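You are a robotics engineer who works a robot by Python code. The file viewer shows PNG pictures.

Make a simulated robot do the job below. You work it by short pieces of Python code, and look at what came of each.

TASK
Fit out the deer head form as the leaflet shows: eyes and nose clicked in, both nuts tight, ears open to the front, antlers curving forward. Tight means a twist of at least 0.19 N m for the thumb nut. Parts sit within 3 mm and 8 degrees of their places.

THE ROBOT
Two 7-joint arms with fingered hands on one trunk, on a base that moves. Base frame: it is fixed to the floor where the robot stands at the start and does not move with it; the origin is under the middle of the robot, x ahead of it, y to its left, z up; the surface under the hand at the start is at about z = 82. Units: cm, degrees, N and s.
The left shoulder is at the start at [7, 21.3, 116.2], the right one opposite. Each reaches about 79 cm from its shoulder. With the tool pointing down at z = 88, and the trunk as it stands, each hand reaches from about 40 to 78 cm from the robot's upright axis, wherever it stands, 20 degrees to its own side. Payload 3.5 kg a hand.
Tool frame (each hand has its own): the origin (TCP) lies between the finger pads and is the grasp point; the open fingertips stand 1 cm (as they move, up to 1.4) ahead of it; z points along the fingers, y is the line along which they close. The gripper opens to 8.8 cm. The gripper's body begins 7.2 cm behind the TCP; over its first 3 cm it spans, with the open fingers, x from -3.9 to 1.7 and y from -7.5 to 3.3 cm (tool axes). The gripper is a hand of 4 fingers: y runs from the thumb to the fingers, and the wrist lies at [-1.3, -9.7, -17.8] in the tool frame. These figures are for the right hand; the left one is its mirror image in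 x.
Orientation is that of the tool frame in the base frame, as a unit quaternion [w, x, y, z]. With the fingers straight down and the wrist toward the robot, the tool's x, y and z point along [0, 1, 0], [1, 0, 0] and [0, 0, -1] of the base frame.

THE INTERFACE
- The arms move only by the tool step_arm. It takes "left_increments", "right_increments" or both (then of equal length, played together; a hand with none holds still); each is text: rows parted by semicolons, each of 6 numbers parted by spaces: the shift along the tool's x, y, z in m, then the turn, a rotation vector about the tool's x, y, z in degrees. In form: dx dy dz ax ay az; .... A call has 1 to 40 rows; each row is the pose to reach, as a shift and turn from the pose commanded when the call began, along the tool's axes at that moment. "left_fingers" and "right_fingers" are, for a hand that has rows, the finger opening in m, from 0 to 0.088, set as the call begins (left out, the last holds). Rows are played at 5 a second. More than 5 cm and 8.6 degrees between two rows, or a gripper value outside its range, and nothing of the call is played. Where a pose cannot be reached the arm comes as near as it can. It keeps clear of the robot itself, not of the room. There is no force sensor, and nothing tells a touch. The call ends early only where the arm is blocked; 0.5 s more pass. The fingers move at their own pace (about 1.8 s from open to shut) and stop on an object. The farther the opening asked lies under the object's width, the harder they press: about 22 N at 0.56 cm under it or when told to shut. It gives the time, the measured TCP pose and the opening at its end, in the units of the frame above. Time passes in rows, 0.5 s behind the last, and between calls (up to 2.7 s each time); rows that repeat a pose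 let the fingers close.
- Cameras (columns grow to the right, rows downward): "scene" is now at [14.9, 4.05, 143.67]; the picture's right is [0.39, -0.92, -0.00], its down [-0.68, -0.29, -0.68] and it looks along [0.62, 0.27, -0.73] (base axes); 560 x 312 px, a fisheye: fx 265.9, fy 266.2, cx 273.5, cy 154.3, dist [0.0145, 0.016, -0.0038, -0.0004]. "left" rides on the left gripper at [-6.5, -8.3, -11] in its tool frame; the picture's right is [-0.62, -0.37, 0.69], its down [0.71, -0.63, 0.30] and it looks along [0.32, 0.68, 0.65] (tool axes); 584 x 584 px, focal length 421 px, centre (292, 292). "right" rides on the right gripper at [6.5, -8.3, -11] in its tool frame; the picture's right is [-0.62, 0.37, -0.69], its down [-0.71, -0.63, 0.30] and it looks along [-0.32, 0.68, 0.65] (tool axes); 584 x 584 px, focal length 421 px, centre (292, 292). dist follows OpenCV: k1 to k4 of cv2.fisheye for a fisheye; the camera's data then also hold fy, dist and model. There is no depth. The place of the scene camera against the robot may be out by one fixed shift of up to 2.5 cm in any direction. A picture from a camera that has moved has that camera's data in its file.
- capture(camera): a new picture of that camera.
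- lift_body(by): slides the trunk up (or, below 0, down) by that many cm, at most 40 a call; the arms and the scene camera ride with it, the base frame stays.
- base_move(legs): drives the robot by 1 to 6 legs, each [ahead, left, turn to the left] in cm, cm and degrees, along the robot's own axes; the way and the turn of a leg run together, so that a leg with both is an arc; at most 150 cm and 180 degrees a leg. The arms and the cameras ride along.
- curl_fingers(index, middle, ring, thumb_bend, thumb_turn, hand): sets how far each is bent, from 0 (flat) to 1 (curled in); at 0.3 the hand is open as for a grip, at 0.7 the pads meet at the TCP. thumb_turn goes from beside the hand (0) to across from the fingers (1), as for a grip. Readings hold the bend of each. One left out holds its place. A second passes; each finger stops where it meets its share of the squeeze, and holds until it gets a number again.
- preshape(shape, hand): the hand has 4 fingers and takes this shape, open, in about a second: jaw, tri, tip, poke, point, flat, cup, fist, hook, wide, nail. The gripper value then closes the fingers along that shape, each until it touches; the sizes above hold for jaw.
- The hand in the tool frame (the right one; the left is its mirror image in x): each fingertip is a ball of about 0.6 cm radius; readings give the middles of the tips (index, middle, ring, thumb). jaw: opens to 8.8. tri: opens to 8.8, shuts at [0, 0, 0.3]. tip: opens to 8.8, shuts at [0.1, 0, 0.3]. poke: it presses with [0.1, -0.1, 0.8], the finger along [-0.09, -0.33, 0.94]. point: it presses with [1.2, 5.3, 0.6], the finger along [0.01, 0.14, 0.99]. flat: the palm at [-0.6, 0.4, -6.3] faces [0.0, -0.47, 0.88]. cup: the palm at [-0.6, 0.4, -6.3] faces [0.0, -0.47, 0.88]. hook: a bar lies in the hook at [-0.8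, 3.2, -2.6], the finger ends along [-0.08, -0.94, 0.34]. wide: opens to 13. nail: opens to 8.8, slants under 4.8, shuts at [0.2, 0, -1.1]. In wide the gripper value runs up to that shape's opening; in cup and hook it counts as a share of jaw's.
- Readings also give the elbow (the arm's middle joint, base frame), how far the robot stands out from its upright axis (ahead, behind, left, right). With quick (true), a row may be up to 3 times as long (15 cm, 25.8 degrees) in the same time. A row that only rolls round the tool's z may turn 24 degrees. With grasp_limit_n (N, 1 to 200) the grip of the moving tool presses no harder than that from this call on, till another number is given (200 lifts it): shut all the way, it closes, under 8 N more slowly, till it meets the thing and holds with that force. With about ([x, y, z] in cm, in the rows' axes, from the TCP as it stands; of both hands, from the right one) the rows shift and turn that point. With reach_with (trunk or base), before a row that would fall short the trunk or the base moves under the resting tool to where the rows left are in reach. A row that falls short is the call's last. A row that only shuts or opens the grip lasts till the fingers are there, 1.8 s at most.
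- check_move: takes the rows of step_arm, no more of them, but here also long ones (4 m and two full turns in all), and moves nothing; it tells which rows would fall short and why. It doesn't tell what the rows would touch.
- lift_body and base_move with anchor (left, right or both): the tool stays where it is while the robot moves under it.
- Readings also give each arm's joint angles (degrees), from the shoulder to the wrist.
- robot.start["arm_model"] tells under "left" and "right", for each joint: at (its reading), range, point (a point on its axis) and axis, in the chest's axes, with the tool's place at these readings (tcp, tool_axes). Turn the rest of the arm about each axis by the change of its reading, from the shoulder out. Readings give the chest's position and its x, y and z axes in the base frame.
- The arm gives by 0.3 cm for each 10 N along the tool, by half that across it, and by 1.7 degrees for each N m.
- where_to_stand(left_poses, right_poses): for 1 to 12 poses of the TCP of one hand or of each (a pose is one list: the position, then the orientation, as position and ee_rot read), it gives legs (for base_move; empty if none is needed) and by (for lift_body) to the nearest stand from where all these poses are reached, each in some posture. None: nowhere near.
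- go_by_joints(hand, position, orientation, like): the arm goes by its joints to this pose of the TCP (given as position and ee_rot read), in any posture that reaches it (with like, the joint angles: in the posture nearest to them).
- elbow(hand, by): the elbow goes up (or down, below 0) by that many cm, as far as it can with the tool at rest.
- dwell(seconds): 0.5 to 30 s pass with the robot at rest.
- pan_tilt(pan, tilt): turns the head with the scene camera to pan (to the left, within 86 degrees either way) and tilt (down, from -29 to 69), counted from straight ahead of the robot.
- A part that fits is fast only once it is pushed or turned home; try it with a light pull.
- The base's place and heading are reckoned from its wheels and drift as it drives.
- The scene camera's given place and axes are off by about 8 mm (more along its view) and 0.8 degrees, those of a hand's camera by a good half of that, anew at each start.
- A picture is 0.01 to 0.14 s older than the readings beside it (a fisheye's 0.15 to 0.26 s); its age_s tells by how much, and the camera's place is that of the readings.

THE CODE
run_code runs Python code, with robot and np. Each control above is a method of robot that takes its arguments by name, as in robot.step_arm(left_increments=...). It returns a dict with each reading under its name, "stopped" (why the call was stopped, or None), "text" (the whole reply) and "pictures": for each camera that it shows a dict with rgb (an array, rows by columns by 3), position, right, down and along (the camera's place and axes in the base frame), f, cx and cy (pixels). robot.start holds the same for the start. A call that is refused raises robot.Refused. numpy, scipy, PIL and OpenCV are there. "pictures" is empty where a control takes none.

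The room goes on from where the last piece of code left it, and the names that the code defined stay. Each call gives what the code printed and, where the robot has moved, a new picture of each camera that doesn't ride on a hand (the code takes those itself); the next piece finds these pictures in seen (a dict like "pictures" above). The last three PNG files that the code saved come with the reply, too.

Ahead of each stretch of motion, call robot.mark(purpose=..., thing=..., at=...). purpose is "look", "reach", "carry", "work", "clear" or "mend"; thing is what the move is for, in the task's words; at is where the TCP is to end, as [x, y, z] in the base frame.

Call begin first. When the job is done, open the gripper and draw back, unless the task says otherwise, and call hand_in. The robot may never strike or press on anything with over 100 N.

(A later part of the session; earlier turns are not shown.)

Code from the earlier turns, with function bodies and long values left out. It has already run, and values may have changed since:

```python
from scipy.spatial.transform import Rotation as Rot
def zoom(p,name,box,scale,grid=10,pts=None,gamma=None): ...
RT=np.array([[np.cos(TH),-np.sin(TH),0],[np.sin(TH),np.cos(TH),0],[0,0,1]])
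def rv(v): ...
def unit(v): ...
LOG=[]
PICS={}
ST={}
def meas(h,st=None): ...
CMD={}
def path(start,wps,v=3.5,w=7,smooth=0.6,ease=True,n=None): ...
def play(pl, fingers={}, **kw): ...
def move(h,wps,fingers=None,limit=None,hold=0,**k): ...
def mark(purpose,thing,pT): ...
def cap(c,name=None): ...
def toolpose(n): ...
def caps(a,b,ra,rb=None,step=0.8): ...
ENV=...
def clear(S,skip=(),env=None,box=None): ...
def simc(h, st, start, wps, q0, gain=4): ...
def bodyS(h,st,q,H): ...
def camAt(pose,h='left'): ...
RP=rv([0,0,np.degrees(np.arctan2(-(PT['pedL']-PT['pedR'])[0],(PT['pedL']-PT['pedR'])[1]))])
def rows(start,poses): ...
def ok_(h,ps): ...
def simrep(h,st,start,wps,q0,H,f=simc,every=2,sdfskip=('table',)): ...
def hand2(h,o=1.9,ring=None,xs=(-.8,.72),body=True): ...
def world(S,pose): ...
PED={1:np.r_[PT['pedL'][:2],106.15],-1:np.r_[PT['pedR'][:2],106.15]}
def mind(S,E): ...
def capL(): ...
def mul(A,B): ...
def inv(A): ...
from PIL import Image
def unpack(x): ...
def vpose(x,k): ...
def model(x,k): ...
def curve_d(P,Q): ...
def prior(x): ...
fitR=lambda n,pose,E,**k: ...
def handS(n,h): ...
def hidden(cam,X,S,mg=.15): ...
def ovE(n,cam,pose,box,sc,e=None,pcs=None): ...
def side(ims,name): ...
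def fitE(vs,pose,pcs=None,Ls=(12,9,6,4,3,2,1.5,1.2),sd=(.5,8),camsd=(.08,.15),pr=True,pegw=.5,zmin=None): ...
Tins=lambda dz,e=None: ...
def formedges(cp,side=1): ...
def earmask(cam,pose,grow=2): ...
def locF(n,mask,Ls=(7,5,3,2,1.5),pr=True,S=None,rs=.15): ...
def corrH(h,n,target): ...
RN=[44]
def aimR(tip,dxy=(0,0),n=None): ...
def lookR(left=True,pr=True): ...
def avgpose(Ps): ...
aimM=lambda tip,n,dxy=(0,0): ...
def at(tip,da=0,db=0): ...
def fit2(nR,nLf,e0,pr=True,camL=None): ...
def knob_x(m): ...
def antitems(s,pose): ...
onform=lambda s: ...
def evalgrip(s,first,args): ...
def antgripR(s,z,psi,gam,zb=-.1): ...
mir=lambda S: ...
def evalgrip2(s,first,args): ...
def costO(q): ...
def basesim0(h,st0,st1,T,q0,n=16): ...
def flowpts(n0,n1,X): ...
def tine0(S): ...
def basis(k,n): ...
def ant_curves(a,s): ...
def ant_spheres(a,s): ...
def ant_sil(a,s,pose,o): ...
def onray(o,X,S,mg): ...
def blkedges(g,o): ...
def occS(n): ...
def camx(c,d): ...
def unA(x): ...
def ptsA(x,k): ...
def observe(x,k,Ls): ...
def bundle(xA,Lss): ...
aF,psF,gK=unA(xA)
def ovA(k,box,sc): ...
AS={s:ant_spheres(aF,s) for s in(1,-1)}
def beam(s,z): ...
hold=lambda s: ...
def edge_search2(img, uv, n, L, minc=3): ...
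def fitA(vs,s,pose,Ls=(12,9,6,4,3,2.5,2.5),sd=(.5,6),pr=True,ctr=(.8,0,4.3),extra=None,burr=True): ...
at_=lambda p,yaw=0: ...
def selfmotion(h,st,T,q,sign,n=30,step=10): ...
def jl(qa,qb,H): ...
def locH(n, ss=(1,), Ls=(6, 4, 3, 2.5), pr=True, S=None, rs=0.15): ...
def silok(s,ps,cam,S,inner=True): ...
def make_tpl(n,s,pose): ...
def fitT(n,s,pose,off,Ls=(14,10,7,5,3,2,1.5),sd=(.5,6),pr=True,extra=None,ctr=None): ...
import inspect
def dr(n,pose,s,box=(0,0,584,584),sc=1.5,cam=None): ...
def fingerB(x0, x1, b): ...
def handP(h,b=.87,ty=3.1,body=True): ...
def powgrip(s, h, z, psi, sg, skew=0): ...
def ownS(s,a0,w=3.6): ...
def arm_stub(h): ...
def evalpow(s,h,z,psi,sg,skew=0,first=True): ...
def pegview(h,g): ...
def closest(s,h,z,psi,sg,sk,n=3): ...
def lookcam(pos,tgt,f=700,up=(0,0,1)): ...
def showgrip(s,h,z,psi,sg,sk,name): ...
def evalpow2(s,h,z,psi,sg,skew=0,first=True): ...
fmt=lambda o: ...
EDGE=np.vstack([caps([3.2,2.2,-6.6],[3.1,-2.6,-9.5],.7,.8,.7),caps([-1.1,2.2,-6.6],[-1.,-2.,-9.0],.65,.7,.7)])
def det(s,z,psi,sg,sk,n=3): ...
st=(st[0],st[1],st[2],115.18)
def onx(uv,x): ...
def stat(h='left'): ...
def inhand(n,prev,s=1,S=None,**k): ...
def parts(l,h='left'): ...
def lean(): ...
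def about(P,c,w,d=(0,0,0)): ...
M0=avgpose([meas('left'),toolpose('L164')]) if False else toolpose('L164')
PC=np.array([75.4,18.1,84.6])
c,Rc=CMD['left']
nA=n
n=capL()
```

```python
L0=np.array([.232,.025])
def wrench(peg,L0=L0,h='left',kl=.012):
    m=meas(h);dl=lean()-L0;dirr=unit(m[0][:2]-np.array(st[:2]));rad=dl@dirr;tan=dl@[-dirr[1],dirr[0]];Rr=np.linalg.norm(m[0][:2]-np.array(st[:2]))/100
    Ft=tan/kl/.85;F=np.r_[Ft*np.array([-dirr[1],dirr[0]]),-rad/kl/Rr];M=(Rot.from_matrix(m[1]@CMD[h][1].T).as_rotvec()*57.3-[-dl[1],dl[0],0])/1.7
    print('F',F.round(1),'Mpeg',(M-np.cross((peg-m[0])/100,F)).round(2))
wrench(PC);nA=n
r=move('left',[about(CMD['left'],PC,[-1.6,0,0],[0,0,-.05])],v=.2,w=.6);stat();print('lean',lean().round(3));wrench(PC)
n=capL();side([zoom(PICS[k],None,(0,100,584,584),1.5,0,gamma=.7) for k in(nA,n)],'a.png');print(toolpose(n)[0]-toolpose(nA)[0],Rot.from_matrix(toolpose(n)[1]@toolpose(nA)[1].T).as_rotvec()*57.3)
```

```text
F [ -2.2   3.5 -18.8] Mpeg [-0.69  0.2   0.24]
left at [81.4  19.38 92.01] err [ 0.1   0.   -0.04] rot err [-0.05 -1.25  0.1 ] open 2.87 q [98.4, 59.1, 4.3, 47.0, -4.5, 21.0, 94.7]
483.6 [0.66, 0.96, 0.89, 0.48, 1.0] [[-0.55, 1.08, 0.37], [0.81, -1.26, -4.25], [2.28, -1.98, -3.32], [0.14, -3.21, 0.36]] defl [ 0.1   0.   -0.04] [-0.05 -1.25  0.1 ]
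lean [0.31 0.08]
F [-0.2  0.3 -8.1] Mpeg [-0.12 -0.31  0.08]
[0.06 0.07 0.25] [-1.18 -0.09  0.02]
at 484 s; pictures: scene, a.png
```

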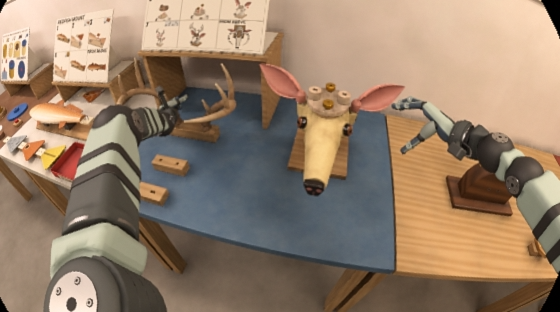

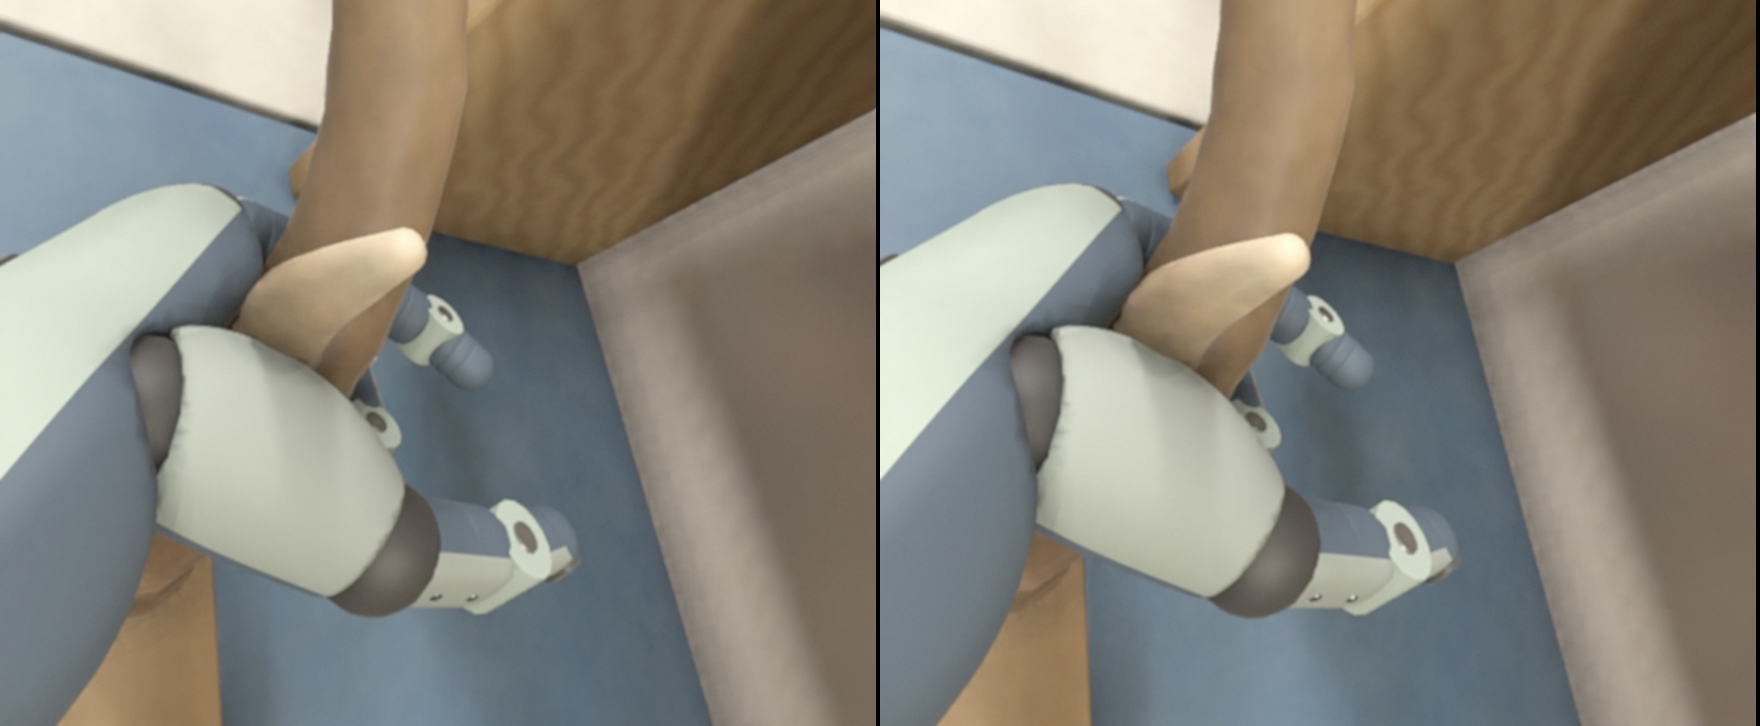

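```python
def wrench(peg,L0=L0,h='left',kl=.012,s=1,W=2.):
    m=meas(h);dl=lean()-L0;dirr=unit(m[0][:2]-np.array(st[:2]));rad=dl@dirr;tan=dl@[-dirr[1],dirr[0]];Rr=np.linalg.norm(m[0][:2]-np.array(st[:2]))/100
    Ft=tan/kl/.85;F=np.r_[Ft*np.array([-dirr[1],dirr[0]]),-rad/kl/Rr];M=(Rot.from_matrix(m[1]@CMD[h][1].T).as_rotvec()*57.3-[-dl[1],dl[0],0])/1.7
    Mp=M-np.cross((peg-m[0])/100,F)-np.cross([-.015,.064*s,0],[0,0,-W]);print('F',F.round(1),'Mpeg',Mp.round(2));return F,Mp
nA=n
r=move('left',[about(CMD['left'],PC,[-.3,-.3,0],[0,0,.5])],v=.25,w=.6);stat();F,Mp=wrench(PC)
n=capL();side([zoom(PICS[k],None,(0,100,584,584),1.5,0,gamma=.7) for k in(nA,n)],'a.png');print(toolpose(n)[0]-toolpose(nA)[0],Rot.from_matrix(toolpose(n)[1]@toolpose(nA)[1].T).as_rotvec()*57.3)
```

```text
left at [81.39 19.39 92.49] err [ 0.13 -0.04 -0.09] rot err [-0.1  -0.64 -0.01] open 2.87 q [100.0, 59.4, 3.7, 47.5, -4.4, 20.3, 94.1]
484.8 [0.66, 0.96, 0.89, 0.48, 1.0] [[-0.55, 1.08, 0.37], [0.81, -1.26, -4.25], [2.28, -1.98, -3.32], [0.14, -3.21, 0.36]] defl [ 0.13 -0.04 -0.09] [-0.1  -0.64 -0.01]
F [ 0.  -0.1 -5.8] Mpeg [ 0.02 -0.03 -0.01]
[-0.05  0.03  0.52] [-0.29  0.27 -0.07]
at 485 s; pictures: scene, a.png
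```

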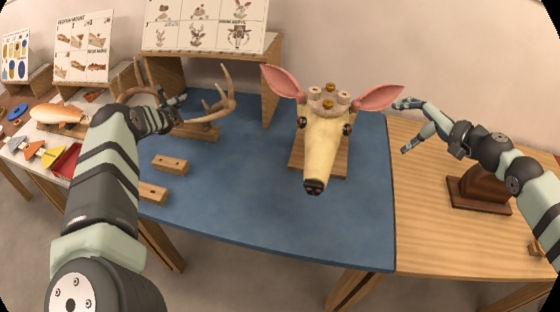

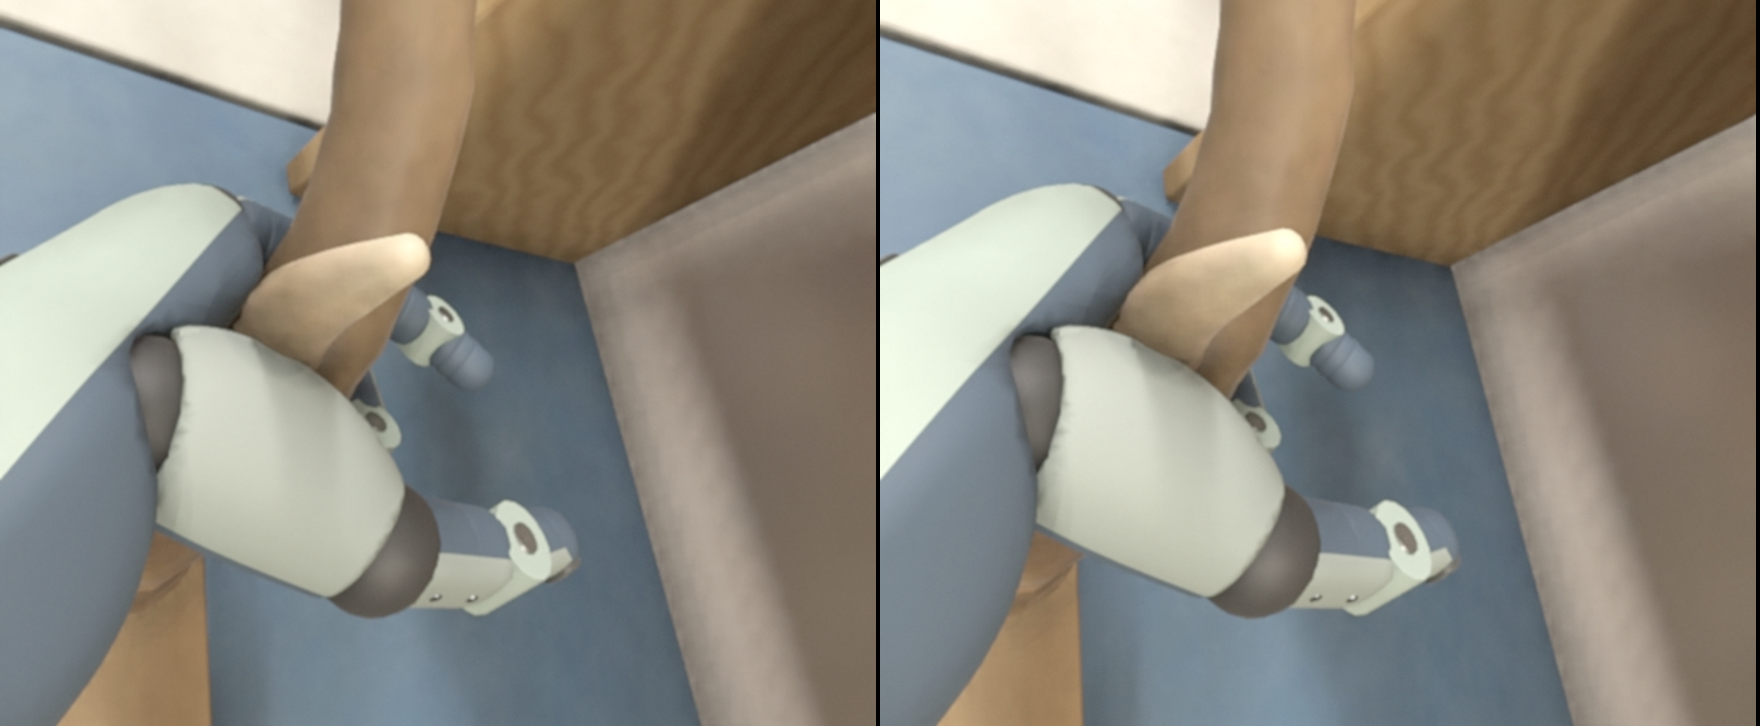

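```python
nA=n;NEUT=(n,toolpose(n),CMD['left'])
mark('carry','left antler',CMD['left'][0]+[0,0,4])
r=move('left',[about(CMD['left'],PC,[0,-.1,0],[0,0,1.1])],v=.4,w=.6);stat();F,Mp=wrench(PC+[0,0,.8])
n=capL();side([zoom(PICS[k],None,(0,100,584,584),1.5,0,gamma=.7) for k in(nA,n)],'a.png');print(toolpose(n)[0]-toolpose(nA)[0],Rot.from_matrix(toolpose(n)[1]@toolpose(nA)[1].T).as_rotvec()*57.3)
s=robot.capture(camera='scene');im=s['pictures']['scene']['rgb']
Image.fromarray(im[40:170,100:270]).resize((1020,780),Image.LANCZOS).save('sc.png')
```

```text
left at [81.35 19.51 93.66] err [ 0.09  0.09 -0.03] rot err [-0.1  -0.54 -0.01] open 2.86 q [104.7, 60.2, 1.8, 50.2, -4.0, 20.5, 92.0]
486.2 [0.66, 0.96, 0.89, 0.48, 1.0] [[-0.55, 1.08, 0.37], [0.81, -1.26, -4.25], [2.28, -1.98, -3.32], [0.14, -3.21, 0.36]] defl [ 0.09  0.09 -0.03] [-0.1  -0.54 -0.01]
F [-0.2  0.3 -5.5] Mpeg [-0.01 -0.    0.01]
[-0.08  0.02  1.17] [-0.06 -0.   -0.04]
at 486 s; pictures: scene, a.png, sc.png
```

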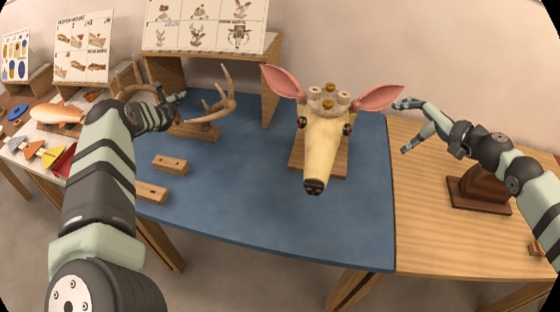

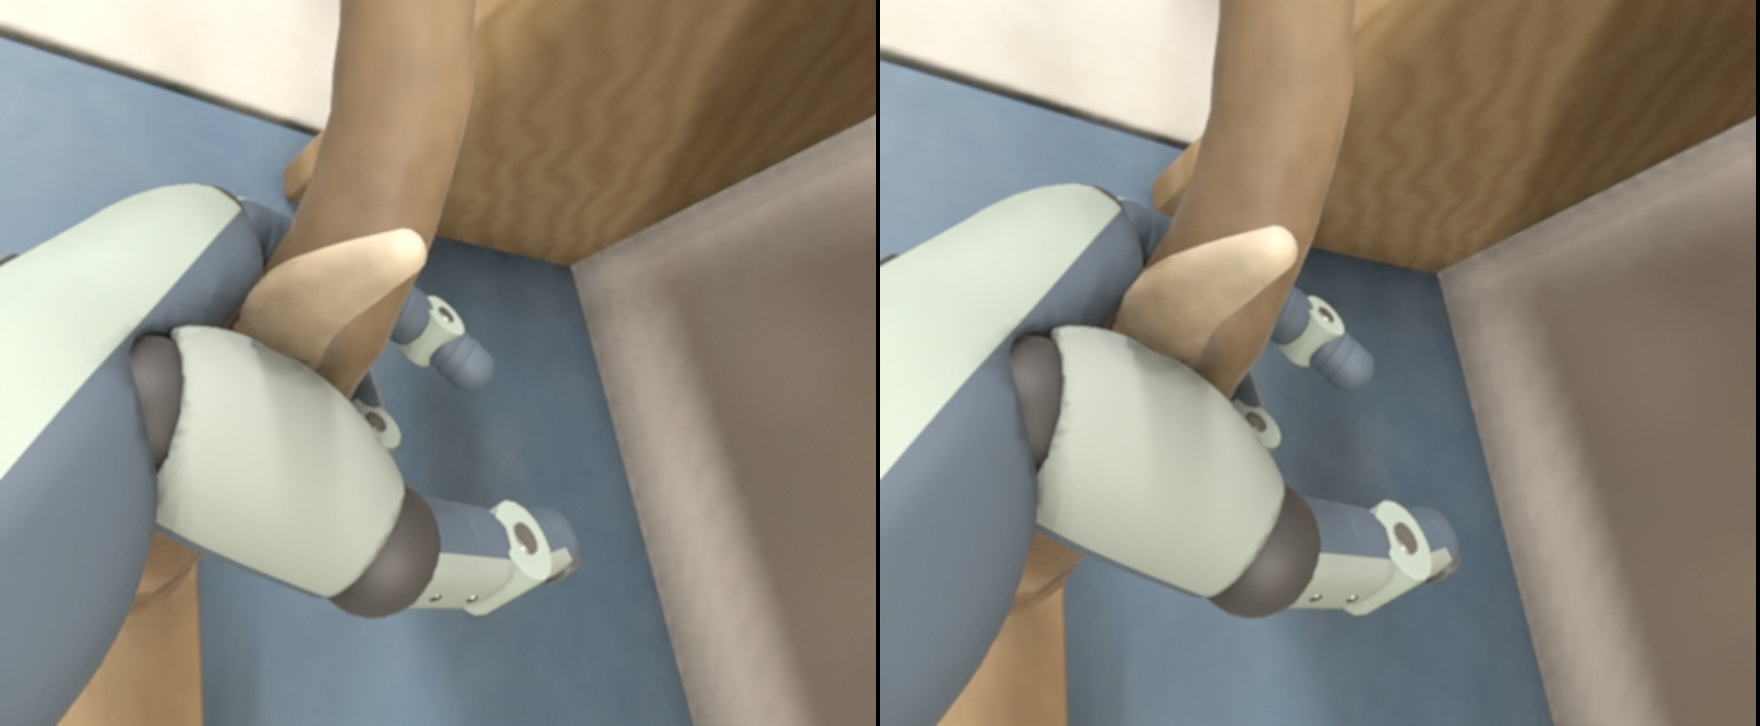

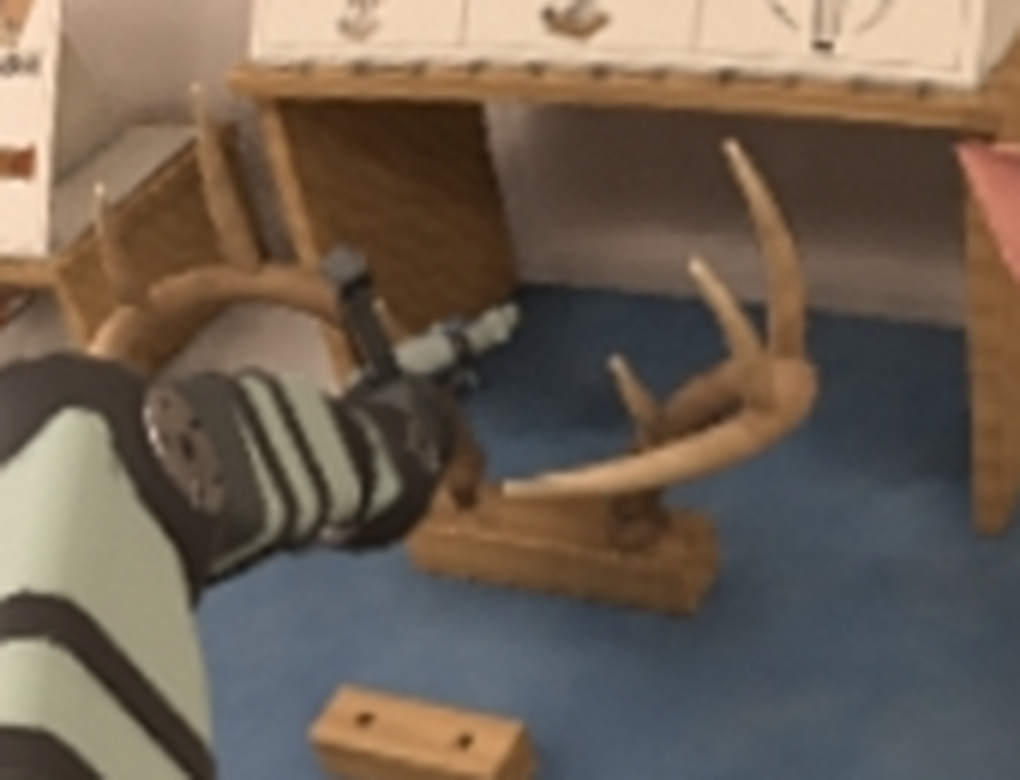

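```python
nA=n;NEUT2=(n,toolpose(n),CMD['left'])
r=move('left',[about(CMD['left'],PC,[0,0,0],[0,0,2.0])],v=.6,w=.6);stat();F,Mp=wrench(PC+[0,0,3])
n=capL();side([zoom(PICS[k],None,(0,0,584,584),1.5,0,gamma=.7) for k in(nA,n)],'a.png');print(toolpose(n)[0]-toolpose(nA)[0],Rot.from_matrix(toolpose(n)[1]@toolpose(nA)[1].T).as_rotvec()*57.3)
s=robot.capture(camera='scene');im=s['pictures']['scene']['rgb']
Image.fromarray(im[30:160,90:260]).resize((1020,780),Image.LANCZOS).save('sc.png')
```

```text
left at [81.28 19.44 95.66] err [ 0.02  0.02 -0.03] rot err [-0.13 -0.26  0.01] open 2.85 q [111.8, 61.0, -1.1, 53.5, -2.7, 19.8, 89.2]
487.4 [0.66, 0.96, 0.89, 0.48, 1.0] [[-0.55, 1.08, 0.37], [0.81, -1.26, -4.25], [2.24, -1.97, -3.44], [0.14, -3.21, 0.36]] defl [ 0.02  0.02 -0.03] [-0.13 -0.26  0.01]
F [-0.3  0.4 -2.3] Mpeg [-0.   -0.03  0.04]
[-0.06 -0.    1.96] [-0.01  0.29  0.07]
at 487 s; pictures: scene, a.png, sc.png
```

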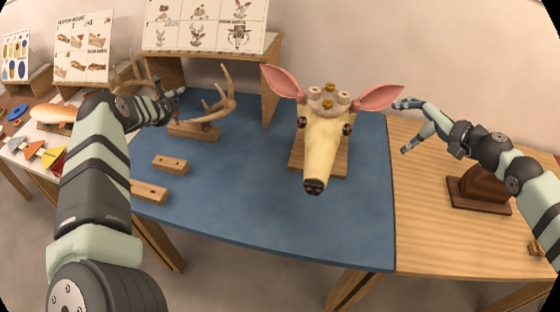

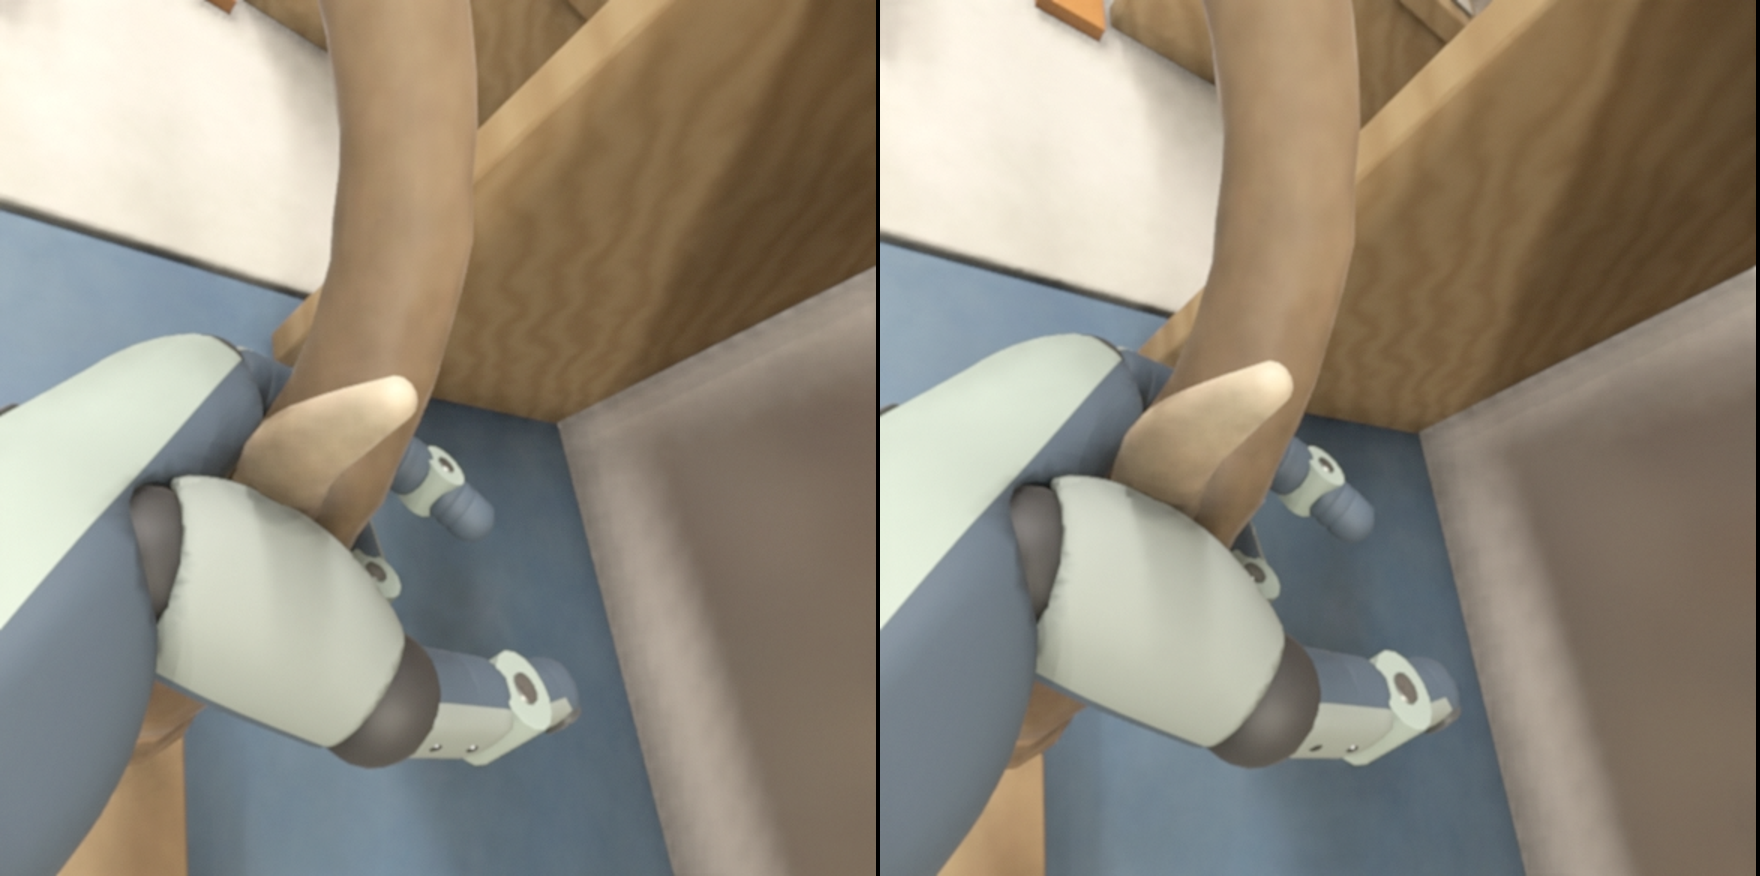

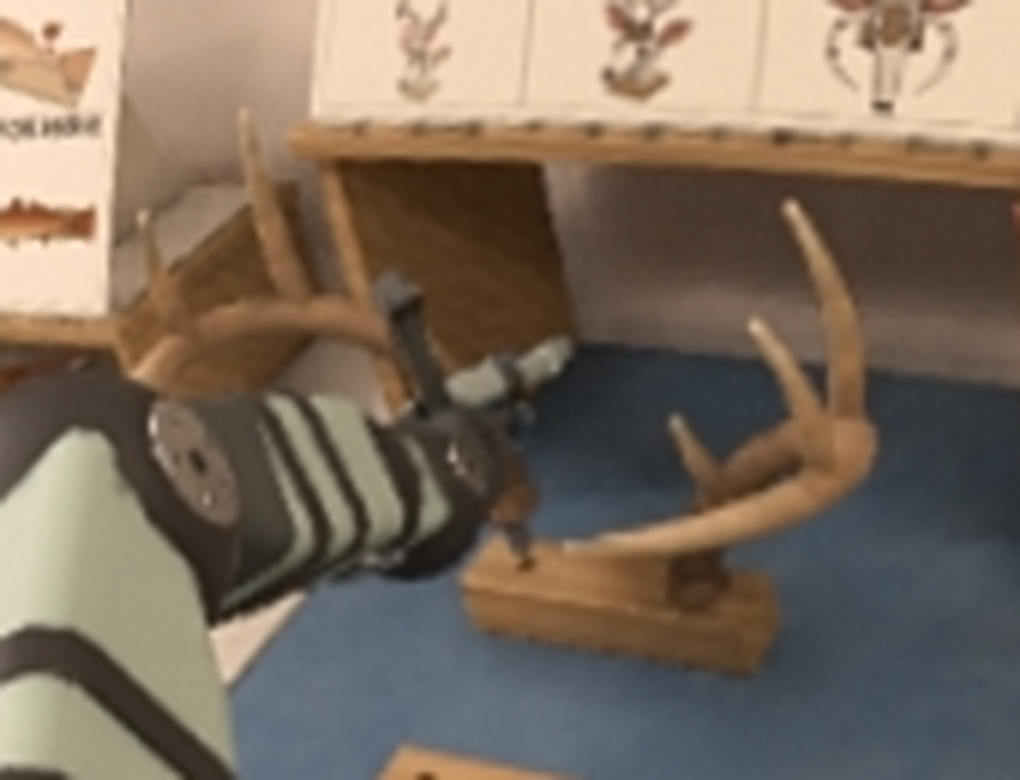

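```python
def fitIH(n,IH,s=1,S=None,sd=(.3,1.),Ls=(14,10,8,6,4,3,3,2.5,2.5),pr=True):
    cam=camAt((np.zeros(3),np.eye(3)));S=handS('L159','left') if S is None else S
    return fitA([(n,cam,S)],s,IH,Ls=Ls,sd=sd,pr=pr)
# the antler's pose while it still slid in the hole: upright, on the hole's axis
nN,PN,_=NEUT2;best=None
for dz in(1.7,1.9,2.1,2.3):
    I=mul(inv(PN),(np.array([75.45,18.15,85.83+dz]),psF[1][1]));I2=fitIH(nN,I,sd=(.25,.6));W=mul(PN,I2);print(dz,W[0],Rot.from_matrix(W[1]@psF[1][1].T).as_rotvec()*57.3)
    if dz==1.9: IHN=I2
IHc=fitIH(n,IHN);print(IHc[0]-IHN[0],toolpose(n)[1]@Rot.from_matrix(IHc[1]@IHN[1].T).as_rotvec()*57.3)
c0=camAt((np.zeros(3),np.eye(3)));side([dr(nN,IHN,1,cam=c0),dr(n,IHc,1,cam=c0)],'a.png')
```

```text
[56] med px [1.03] d [-0.64 -1.54 -0.96  0.03 -0.4   1.83] sd [0.08 0.07 0.06 0.45 0.53 0.37]
1.7 [74.5  17.37 88.9 ] [ 1.76 -0.64  0.01]
[96] med px [0.75] d [-0.32 -0.21 -0.03  1.6  -0.12  1.3 ] sd [0.04 0.06 0.05 0.3  0.42 0.28]
1.9 [75.53 18.21 88.1 ] [ 1.04 -1.03 -1.46]
[96] med px [0.67] d [-0.15 -0.11 -0.01  1.6  -0.13  1.32] sd [0.04 0.06 0.05 0.3  0.42 0.28]
2.1 [75.53 18.22 88.1 ] [ 1.05 -1.05 -1.46]
[96] med px [0.75] d [ 0.02 -0.03  0.    1.6  -0.14  1.27] sd [0.04 0.06 0.05 0.3  0.42 0.28]
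2.3 [75.53 18.2  88.11] [ 1.   -1.05 -1.45]
[92] med px [0.54] d [-0.24  0.05  0.03  0.68 -0.3  -0.89] sd [0.13 0.08 0.07 0.92 0.73 0.67]
[-0.21 -0.01  0.08] [-1.   -0.44 -0.37]
at 487 s; pictures: a.png
```

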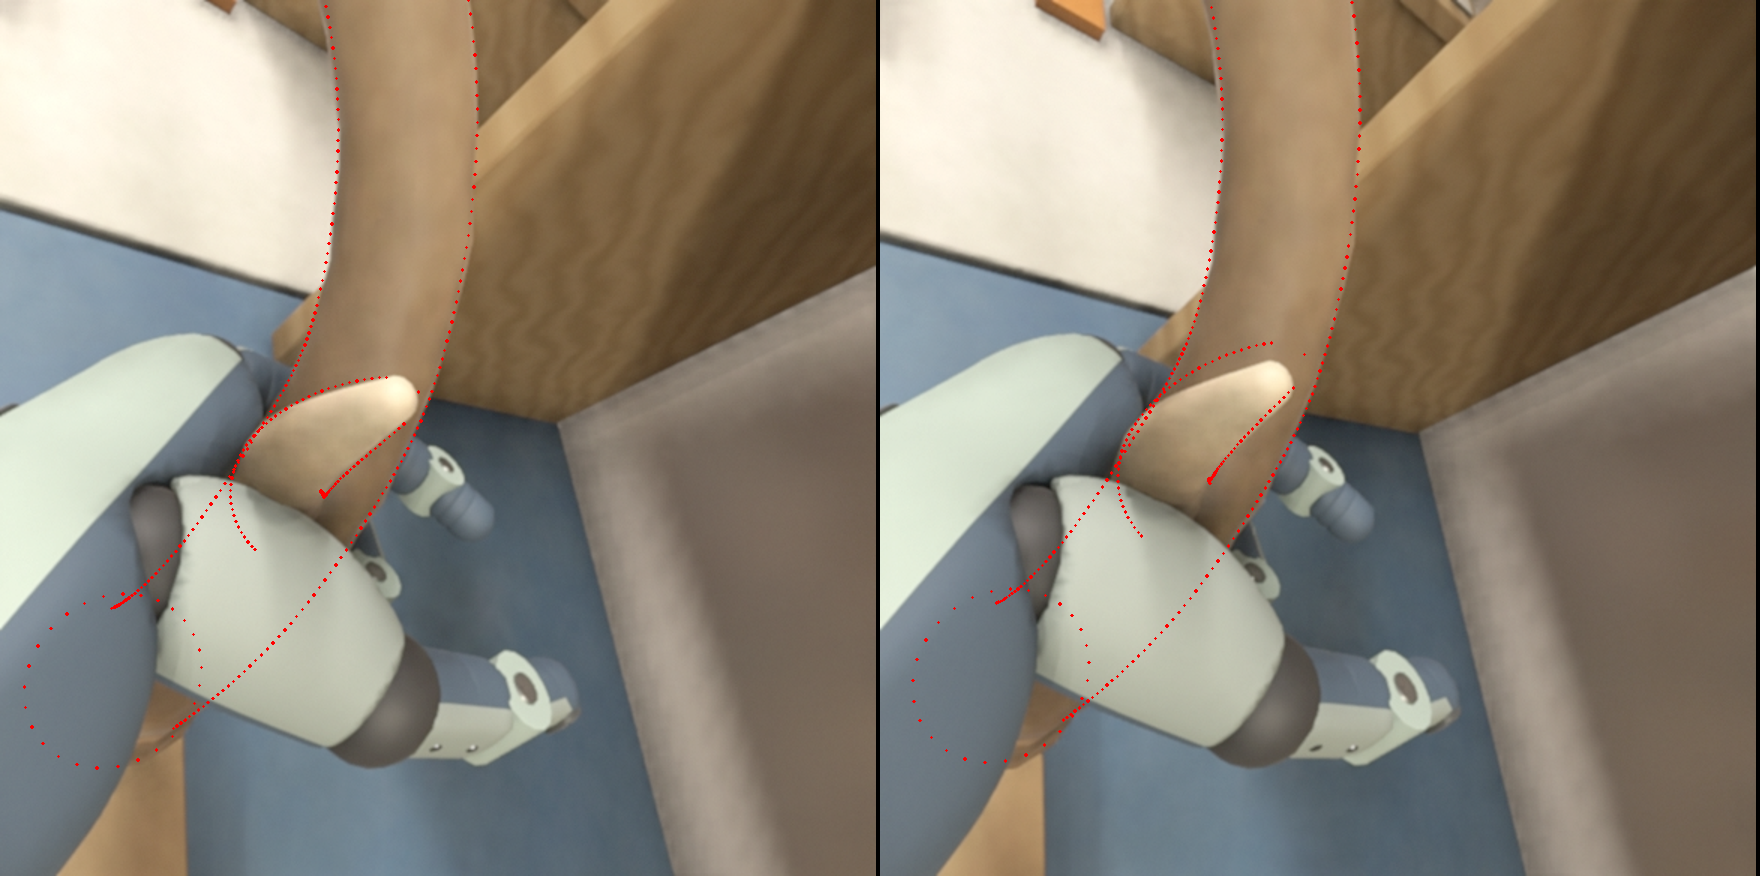

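```python
IH=(IHN[0]*.5+IHc[0]*.5,avgpose([IHN,IHc])[1])
toolat=lambda base,R=RP,IH_=None:mul((np.array(base,float),R),inv(IH_ or IH))
ENV.pop('antL',None);ENV['antR']=hold(-1)
HL=np.vstack([hand2('left',3.1,1.,xs=(-.5,.9)),EDGE,world(np.vstack([AS[1],caps([0,0,0],[0,0,-2.5],.7)]),IH)])
cur=mul(meas('left'),IH);print(cur[0],Rot.from_matrix(cur[1]@RP.T).as_rotvec()*57.3)
q0=np.array(ST['left_joint angles'])
wL=[toolat(b,R) for b,R in(((75,18.2,93),cur[1]),((72,17,104),cur[1]),((71.5,11,113.5),RP),((71.5,-3,117),RP),((72.5,-18,115.5),RP),(PED[1]+[-.3,.5,6.3],RP),(PED[1]+[0,0,4.3],RP))]
simrep('left',st,meas('left'),wL,q0,HL,every=2,sdfskip=('table','antblk'))
o=simc('left',st,meas('left'),wL+[toolat(PED[1])],q0);S,p,R=bodyS('left',st,o[-1][0],HL);print(fmt(clear(np.vstack([S[:len(HL)-len(AS[1])-4],S[len(HL):]]))),o[-1])
SR=bodyS('right',st,np.array(ST['right_joint angles']),hand2('right',5,5))[0]
print('to right arm',[round(float(mind(bodyS('left',st,q,HL)[0],SR)),1) for q,e in o[-8:]])
```

```text
[75.51 18.21 90.16] [ 0.63 -1.03 -1.32]
0 [81.  19.4 97.1] shelf 7.1 e 0.00 [116.  61.  -3.  55.  -2.  19.  88.]
2 [ 79.4  18.9 103.6] shelf 3.5 e 0.01 [143.  62. -16.  68.   4.  20.  80.]
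4 [ 77.9  17.7 109.9] shelf 3.8 e 0.01 [158.  54. -27.  77.   8.  18.  84.]
6 [ 77.5  14.4 115.7] leaf0 5.5 e 0.01 [161.  43. -28.  82.  14.  14.  92.]
8 [ 77.3   9.5 119.6] leaf0 6.2 e 0.00 [161.  34. -26.  86.  19.  11. 100.]
10 [ 77.3   3.  121.2] antR 5.2 e 0.00 [159.  25. -21.  90.  25.  10. 110.]
12 [ 77.5  -3.5 122.1] antR 5.3 e 0.00 [156.  17. -15.  92.  31.   8. 118.]
14 [ 77.9 -10.2 121.5] leaf0 6.6 e 0.00 [151.  10.  -9.  91.  37.   5. 126.]
16 [ 78.5 -16.8 120.6] earL 6.6 e 0.00 [145.   3.  -4.  86.  42.   1. 131.]
18 [ 79.6 -22.7 118.2] top 3.3 e 0.00 [137.  -2.   0.  77.  47.  -3. 135.]
19 [ 80.1 -24.3 116.6] top 1.3 e 0.00 [134.  -3.   2.  75.  48.  -3. 135.]
20 [ 80.2 -24.8 115.8] top 0.6 e 0.00 [132.  -3.   3.  73.  49.  -3. 135.]
{'antR': 17.1, 'form': 5.6, 'plate': 2.2, 'top': 2.0, 'earR': 12.1, 'earL': 2.2, 'table': 25.5, 'wall': 23.5, 'shelf': 9.8, 'legR': 11.1, 'legL': 54.2, 'antblk': 33.8, 'earblk': 39.1, 'eyeblk': 43.0, 'fbase': 24.1, 'leaf0': 11.2, 'leaf1': 12.7, 'leaf2': 16.3, 'leaf3': 21.1, 'leaf4': 26.5} (array([127.66,  -2.09,   3.85,  74.59,  50.15,   2.  , 138.73]), np.float64(0.00014004137570288578))
to right arm [27.7, 24.7, 21.7, 18.5, 15.3, 12.7, 11.2, 10.7]
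at 487 s; pictures: none, as the robot has not moved
```

```python
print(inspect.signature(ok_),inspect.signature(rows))
wL=wL[:5]+[toolat(PED[1]+[-.3,.6,7.2]),toolat(PED[1]+[0,0,5.5])]
ps=path(CMD['left'],wL,v=3.2)
ck=robot.check_move(left_increments=rows(CMD['left'],ps)) if False else None
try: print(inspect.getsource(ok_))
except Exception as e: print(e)
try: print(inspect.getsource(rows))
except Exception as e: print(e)
```

```text
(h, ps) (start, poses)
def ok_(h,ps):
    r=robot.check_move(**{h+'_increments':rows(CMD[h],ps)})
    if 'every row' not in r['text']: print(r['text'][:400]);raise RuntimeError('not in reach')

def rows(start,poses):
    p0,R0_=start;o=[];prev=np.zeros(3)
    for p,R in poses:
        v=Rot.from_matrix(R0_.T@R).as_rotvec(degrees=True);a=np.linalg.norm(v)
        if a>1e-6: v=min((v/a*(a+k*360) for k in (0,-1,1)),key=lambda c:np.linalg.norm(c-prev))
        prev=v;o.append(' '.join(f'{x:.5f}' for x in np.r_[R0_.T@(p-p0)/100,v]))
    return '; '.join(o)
at 487 s; pictures: none, as the robot has not moved
```

```python
ok_('left',ps);print(len(ps));nA=n
mark('carry','left antler',ps[-1][0])
r=play({'left':ps},{'left':None});stat();print(lean())
n=capL();RN[0]+=1;m='R%d'%RN[0];cap('right',m);print(n,m)
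side([zoom(PICS[n],None,(0,0,584,584),1.5,0,gamma=.75),zoom(PICS[m],None,(0,0,584,584),1.5,0,gamma=.85)],'a.png')
```

```text
22
left at [ 80.08 -24.74 116.96] err [-0.13  0.02 -0.07] rot err [ 0.09 -0.16 -0.19] open 2.76 q [134.5, -2.8, 2.4, 74.7, 48.7, -3.1, 134.8]
492.9 [0.67, 0.96, 0.98, 0.48, 1.0] [[-0.52, 0.95, 0.35], [0.81, -1.26, -4.25], [2.64, -2.29, -4.99], [0.14, -3.21, 0.36]] defl [-0.13  0.02 -0.07] [ 0.09 -0.16 -0.19]
[ 0.25 -0.07]
L172 R59
at 493 s; pictures: scene, a.png
```

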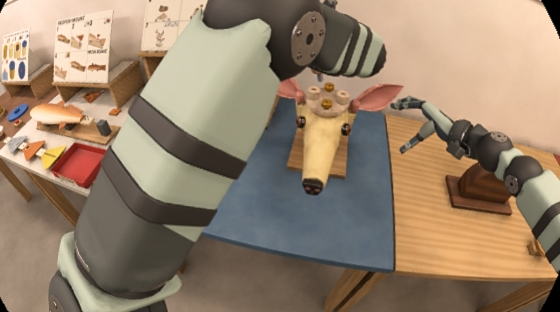

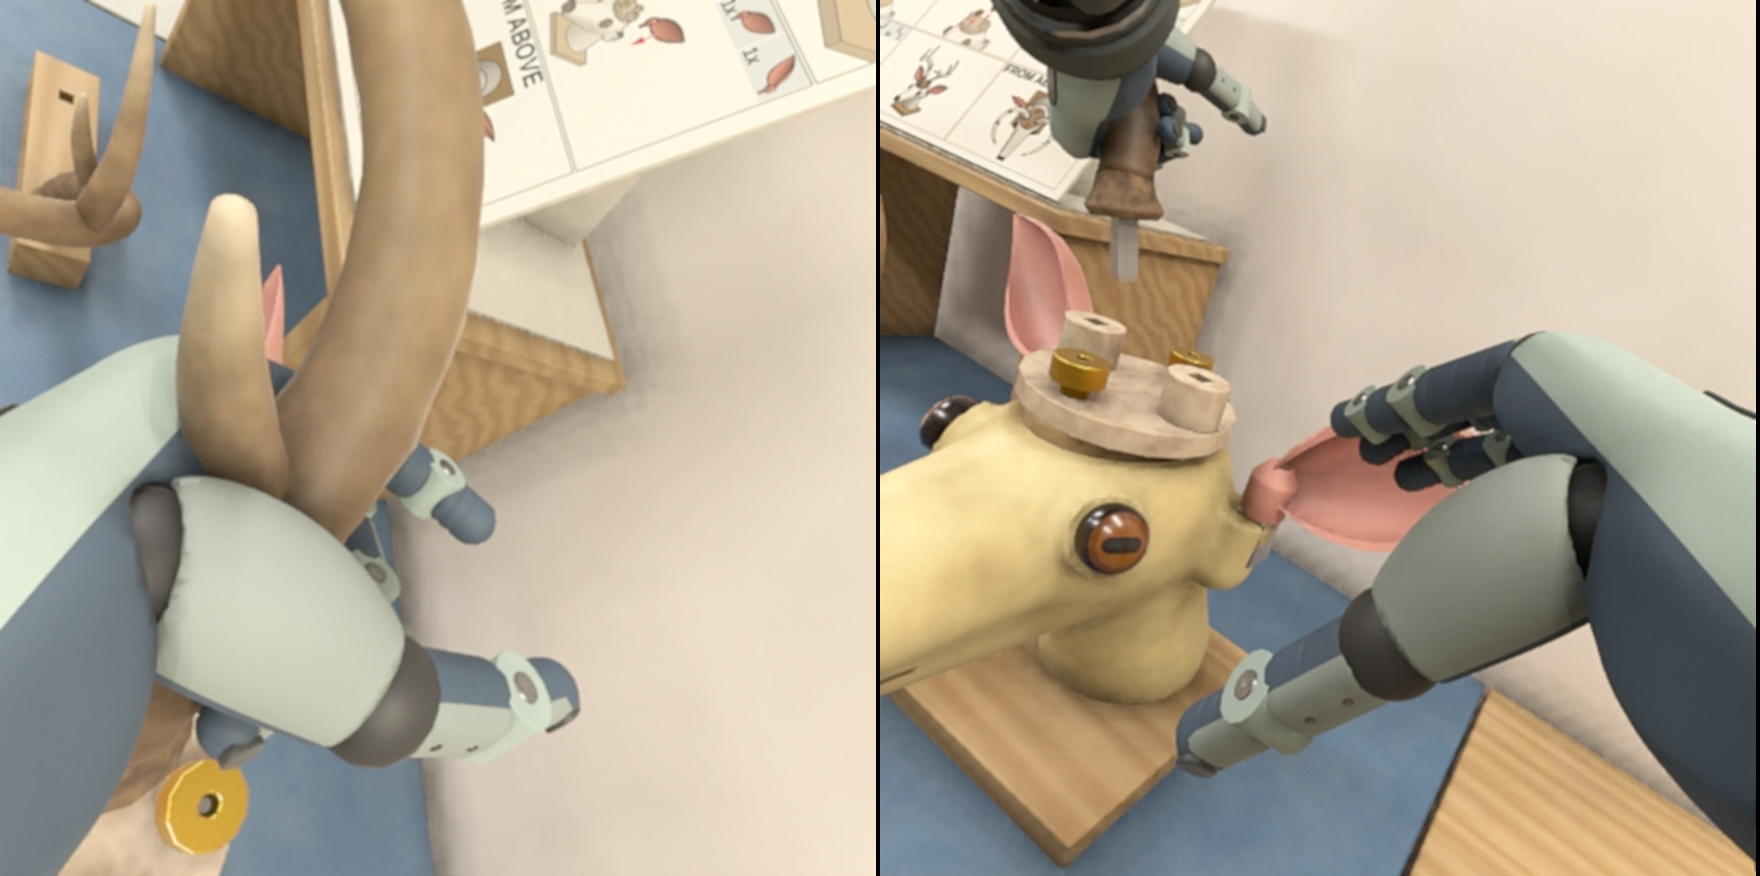

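```python
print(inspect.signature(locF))
lr=locF(m);print(lr[0]-toolpose(m)[0]);camR_=camAt(lr,'right')
side([zoom(PICS[m],None,(90,60,230,260),6,10,gamma=.8),zoom(PICS[n],None,(40,380,220,584),5,20,gamma=.6)],'a.png')
```

```text
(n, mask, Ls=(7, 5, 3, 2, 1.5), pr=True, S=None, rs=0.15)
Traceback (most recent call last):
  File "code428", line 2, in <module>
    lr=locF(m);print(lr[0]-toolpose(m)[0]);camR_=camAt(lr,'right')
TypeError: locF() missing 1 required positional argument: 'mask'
at 493 s; pictures: none, as the robot has not moved
```

```python
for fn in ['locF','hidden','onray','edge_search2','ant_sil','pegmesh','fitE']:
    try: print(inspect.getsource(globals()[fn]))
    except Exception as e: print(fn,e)
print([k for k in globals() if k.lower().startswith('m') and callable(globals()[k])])
side([zoom(PICS[m],None,(90,60,230,260),5,10,gamma=.8),zoom(PICS[n],None,(40,384,220,584),5,20,gamma=.6)],'a.png')
```

```text
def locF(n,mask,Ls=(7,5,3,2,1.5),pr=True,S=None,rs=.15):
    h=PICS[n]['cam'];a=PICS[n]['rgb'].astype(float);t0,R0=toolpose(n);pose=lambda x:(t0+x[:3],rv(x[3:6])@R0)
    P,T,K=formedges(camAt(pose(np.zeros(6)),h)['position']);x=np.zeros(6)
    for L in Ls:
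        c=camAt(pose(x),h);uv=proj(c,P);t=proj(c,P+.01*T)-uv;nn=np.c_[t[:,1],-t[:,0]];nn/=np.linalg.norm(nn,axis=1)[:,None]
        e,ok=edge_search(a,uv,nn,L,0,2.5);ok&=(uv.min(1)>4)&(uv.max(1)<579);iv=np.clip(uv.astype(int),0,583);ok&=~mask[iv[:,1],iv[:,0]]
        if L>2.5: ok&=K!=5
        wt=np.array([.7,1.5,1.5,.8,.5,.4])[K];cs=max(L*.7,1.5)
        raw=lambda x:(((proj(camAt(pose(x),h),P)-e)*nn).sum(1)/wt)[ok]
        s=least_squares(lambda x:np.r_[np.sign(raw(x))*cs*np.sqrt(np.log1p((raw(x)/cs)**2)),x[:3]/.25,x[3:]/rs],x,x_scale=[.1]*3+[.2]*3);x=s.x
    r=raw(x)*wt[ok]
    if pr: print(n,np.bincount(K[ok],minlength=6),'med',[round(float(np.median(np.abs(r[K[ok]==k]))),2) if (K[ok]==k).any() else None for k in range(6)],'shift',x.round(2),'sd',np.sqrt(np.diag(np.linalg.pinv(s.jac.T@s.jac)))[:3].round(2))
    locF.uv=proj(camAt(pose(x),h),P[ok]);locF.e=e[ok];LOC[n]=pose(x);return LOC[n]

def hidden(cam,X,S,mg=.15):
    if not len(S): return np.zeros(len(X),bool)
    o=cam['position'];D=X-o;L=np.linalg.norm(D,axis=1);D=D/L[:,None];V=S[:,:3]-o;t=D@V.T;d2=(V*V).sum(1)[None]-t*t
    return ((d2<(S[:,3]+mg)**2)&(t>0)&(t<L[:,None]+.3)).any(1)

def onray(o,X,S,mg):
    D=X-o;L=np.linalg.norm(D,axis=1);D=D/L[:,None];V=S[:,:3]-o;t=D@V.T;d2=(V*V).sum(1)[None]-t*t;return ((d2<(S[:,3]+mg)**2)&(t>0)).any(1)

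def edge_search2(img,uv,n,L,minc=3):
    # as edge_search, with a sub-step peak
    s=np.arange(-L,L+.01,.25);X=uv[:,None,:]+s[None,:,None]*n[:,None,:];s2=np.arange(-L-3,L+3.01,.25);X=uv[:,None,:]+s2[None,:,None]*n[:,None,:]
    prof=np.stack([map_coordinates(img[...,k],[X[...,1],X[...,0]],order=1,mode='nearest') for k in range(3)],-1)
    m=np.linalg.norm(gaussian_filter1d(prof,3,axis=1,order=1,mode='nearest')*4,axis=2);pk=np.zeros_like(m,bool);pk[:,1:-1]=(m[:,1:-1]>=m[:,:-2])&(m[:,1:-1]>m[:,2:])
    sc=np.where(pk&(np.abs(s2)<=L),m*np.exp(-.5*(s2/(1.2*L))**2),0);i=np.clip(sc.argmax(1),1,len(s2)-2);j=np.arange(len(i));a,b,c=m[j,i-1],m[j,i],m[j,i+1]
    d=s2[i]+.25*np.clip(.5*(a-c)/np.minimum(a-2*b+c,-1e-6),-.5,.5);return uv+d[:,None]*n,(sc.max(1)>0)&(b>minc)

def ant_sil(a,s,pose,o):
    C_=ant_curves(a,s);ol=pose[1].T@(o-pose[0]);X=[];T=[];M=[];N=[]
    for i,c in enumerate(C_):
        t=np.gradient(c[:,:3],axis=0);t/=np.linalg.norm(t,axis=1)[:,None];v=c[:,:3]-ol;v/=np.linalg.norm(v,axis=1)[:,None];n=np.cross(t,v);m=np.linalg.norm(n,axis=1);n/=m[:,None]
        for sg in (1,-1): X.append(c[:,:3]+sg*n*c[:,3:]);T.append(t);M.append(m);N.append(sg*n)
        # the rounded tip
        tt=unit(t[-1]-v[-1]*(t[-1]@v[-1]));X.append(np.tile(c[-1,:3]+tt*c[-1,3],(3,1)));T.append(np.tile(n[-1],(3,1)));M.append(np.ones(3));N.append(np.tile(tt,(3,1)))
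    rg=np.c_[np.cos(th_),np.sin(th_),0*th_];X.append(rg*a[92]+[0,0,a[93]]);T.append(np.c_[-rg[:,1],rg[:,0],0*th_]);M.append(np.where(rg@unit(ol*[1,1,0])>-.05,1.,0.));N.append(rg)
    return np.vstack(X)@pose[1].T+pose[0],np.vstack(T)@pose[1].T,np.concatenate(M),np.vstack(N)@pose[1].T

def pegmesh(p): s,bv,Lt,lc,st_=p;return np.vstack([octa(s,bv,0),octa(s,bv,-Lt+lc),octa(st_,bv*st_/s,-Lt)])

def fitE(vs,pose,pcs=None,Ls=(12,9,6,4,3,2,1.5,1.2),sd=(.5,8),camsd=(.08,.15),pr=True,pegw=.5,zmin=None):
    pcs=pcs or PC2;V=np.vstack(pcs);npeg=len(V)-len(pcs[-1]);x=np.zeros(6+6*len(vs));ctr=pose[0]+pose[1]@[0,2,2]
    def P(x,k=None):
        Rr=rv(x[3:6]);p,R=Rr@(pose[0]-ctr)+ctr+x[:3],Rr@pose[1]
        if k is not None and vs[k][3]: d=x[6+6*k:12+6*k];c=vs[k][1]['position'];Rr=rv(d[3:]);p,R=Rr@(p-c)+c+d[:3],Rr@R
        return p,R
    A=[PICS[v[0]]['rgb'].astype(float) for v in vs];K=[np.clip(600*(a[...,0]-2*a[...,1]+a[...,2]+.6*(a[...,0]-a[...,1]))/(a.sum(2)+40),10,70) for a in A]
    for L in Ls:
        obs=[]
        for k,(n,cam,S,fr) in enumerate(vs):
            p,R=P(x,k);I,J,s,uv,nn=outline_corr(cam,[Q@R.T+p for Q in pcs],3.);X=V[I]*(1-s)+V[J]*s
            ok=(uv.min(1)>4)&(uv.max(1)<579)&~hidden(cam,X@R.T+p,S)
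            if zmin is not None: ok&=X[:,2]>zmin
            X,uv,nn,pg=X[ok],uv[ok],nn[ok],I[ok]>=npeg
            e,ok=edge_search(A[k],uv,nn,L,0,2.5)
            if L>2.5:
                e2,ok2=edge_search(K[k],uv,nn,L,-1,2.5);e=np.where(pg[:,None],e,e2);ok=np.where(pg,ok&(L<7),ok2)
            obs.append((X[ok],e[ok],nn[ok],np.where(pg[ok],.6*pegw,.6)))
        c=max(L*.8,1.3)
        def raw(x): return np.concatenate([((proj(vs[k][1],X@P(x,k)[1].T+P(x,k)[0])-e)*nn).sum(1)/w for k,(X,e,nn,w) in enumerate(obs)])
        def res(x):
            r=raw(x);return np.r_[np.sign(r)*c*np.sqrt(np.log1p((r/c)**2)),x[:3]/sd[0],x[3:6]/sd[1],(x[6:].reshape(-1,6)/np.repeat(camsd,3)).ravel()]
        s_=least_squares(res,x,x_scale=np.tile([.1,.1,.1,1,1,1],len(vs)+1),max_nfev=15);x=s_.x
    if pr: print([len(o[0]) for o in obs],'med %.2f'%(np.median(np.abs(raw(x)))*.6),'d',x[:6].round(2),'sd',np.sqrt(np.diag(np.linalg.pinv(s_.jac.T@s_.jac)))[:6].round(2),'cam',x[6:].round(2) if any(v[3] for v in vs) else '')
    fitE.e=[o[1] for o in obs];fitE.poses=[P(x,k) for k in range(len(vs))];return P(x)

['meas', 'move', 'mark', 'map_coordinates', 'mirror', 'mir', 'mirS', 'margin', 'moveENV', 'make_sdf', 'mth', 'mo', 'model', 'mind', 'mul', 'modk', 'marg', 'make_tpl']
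at 493 s; pictures: a.png
```

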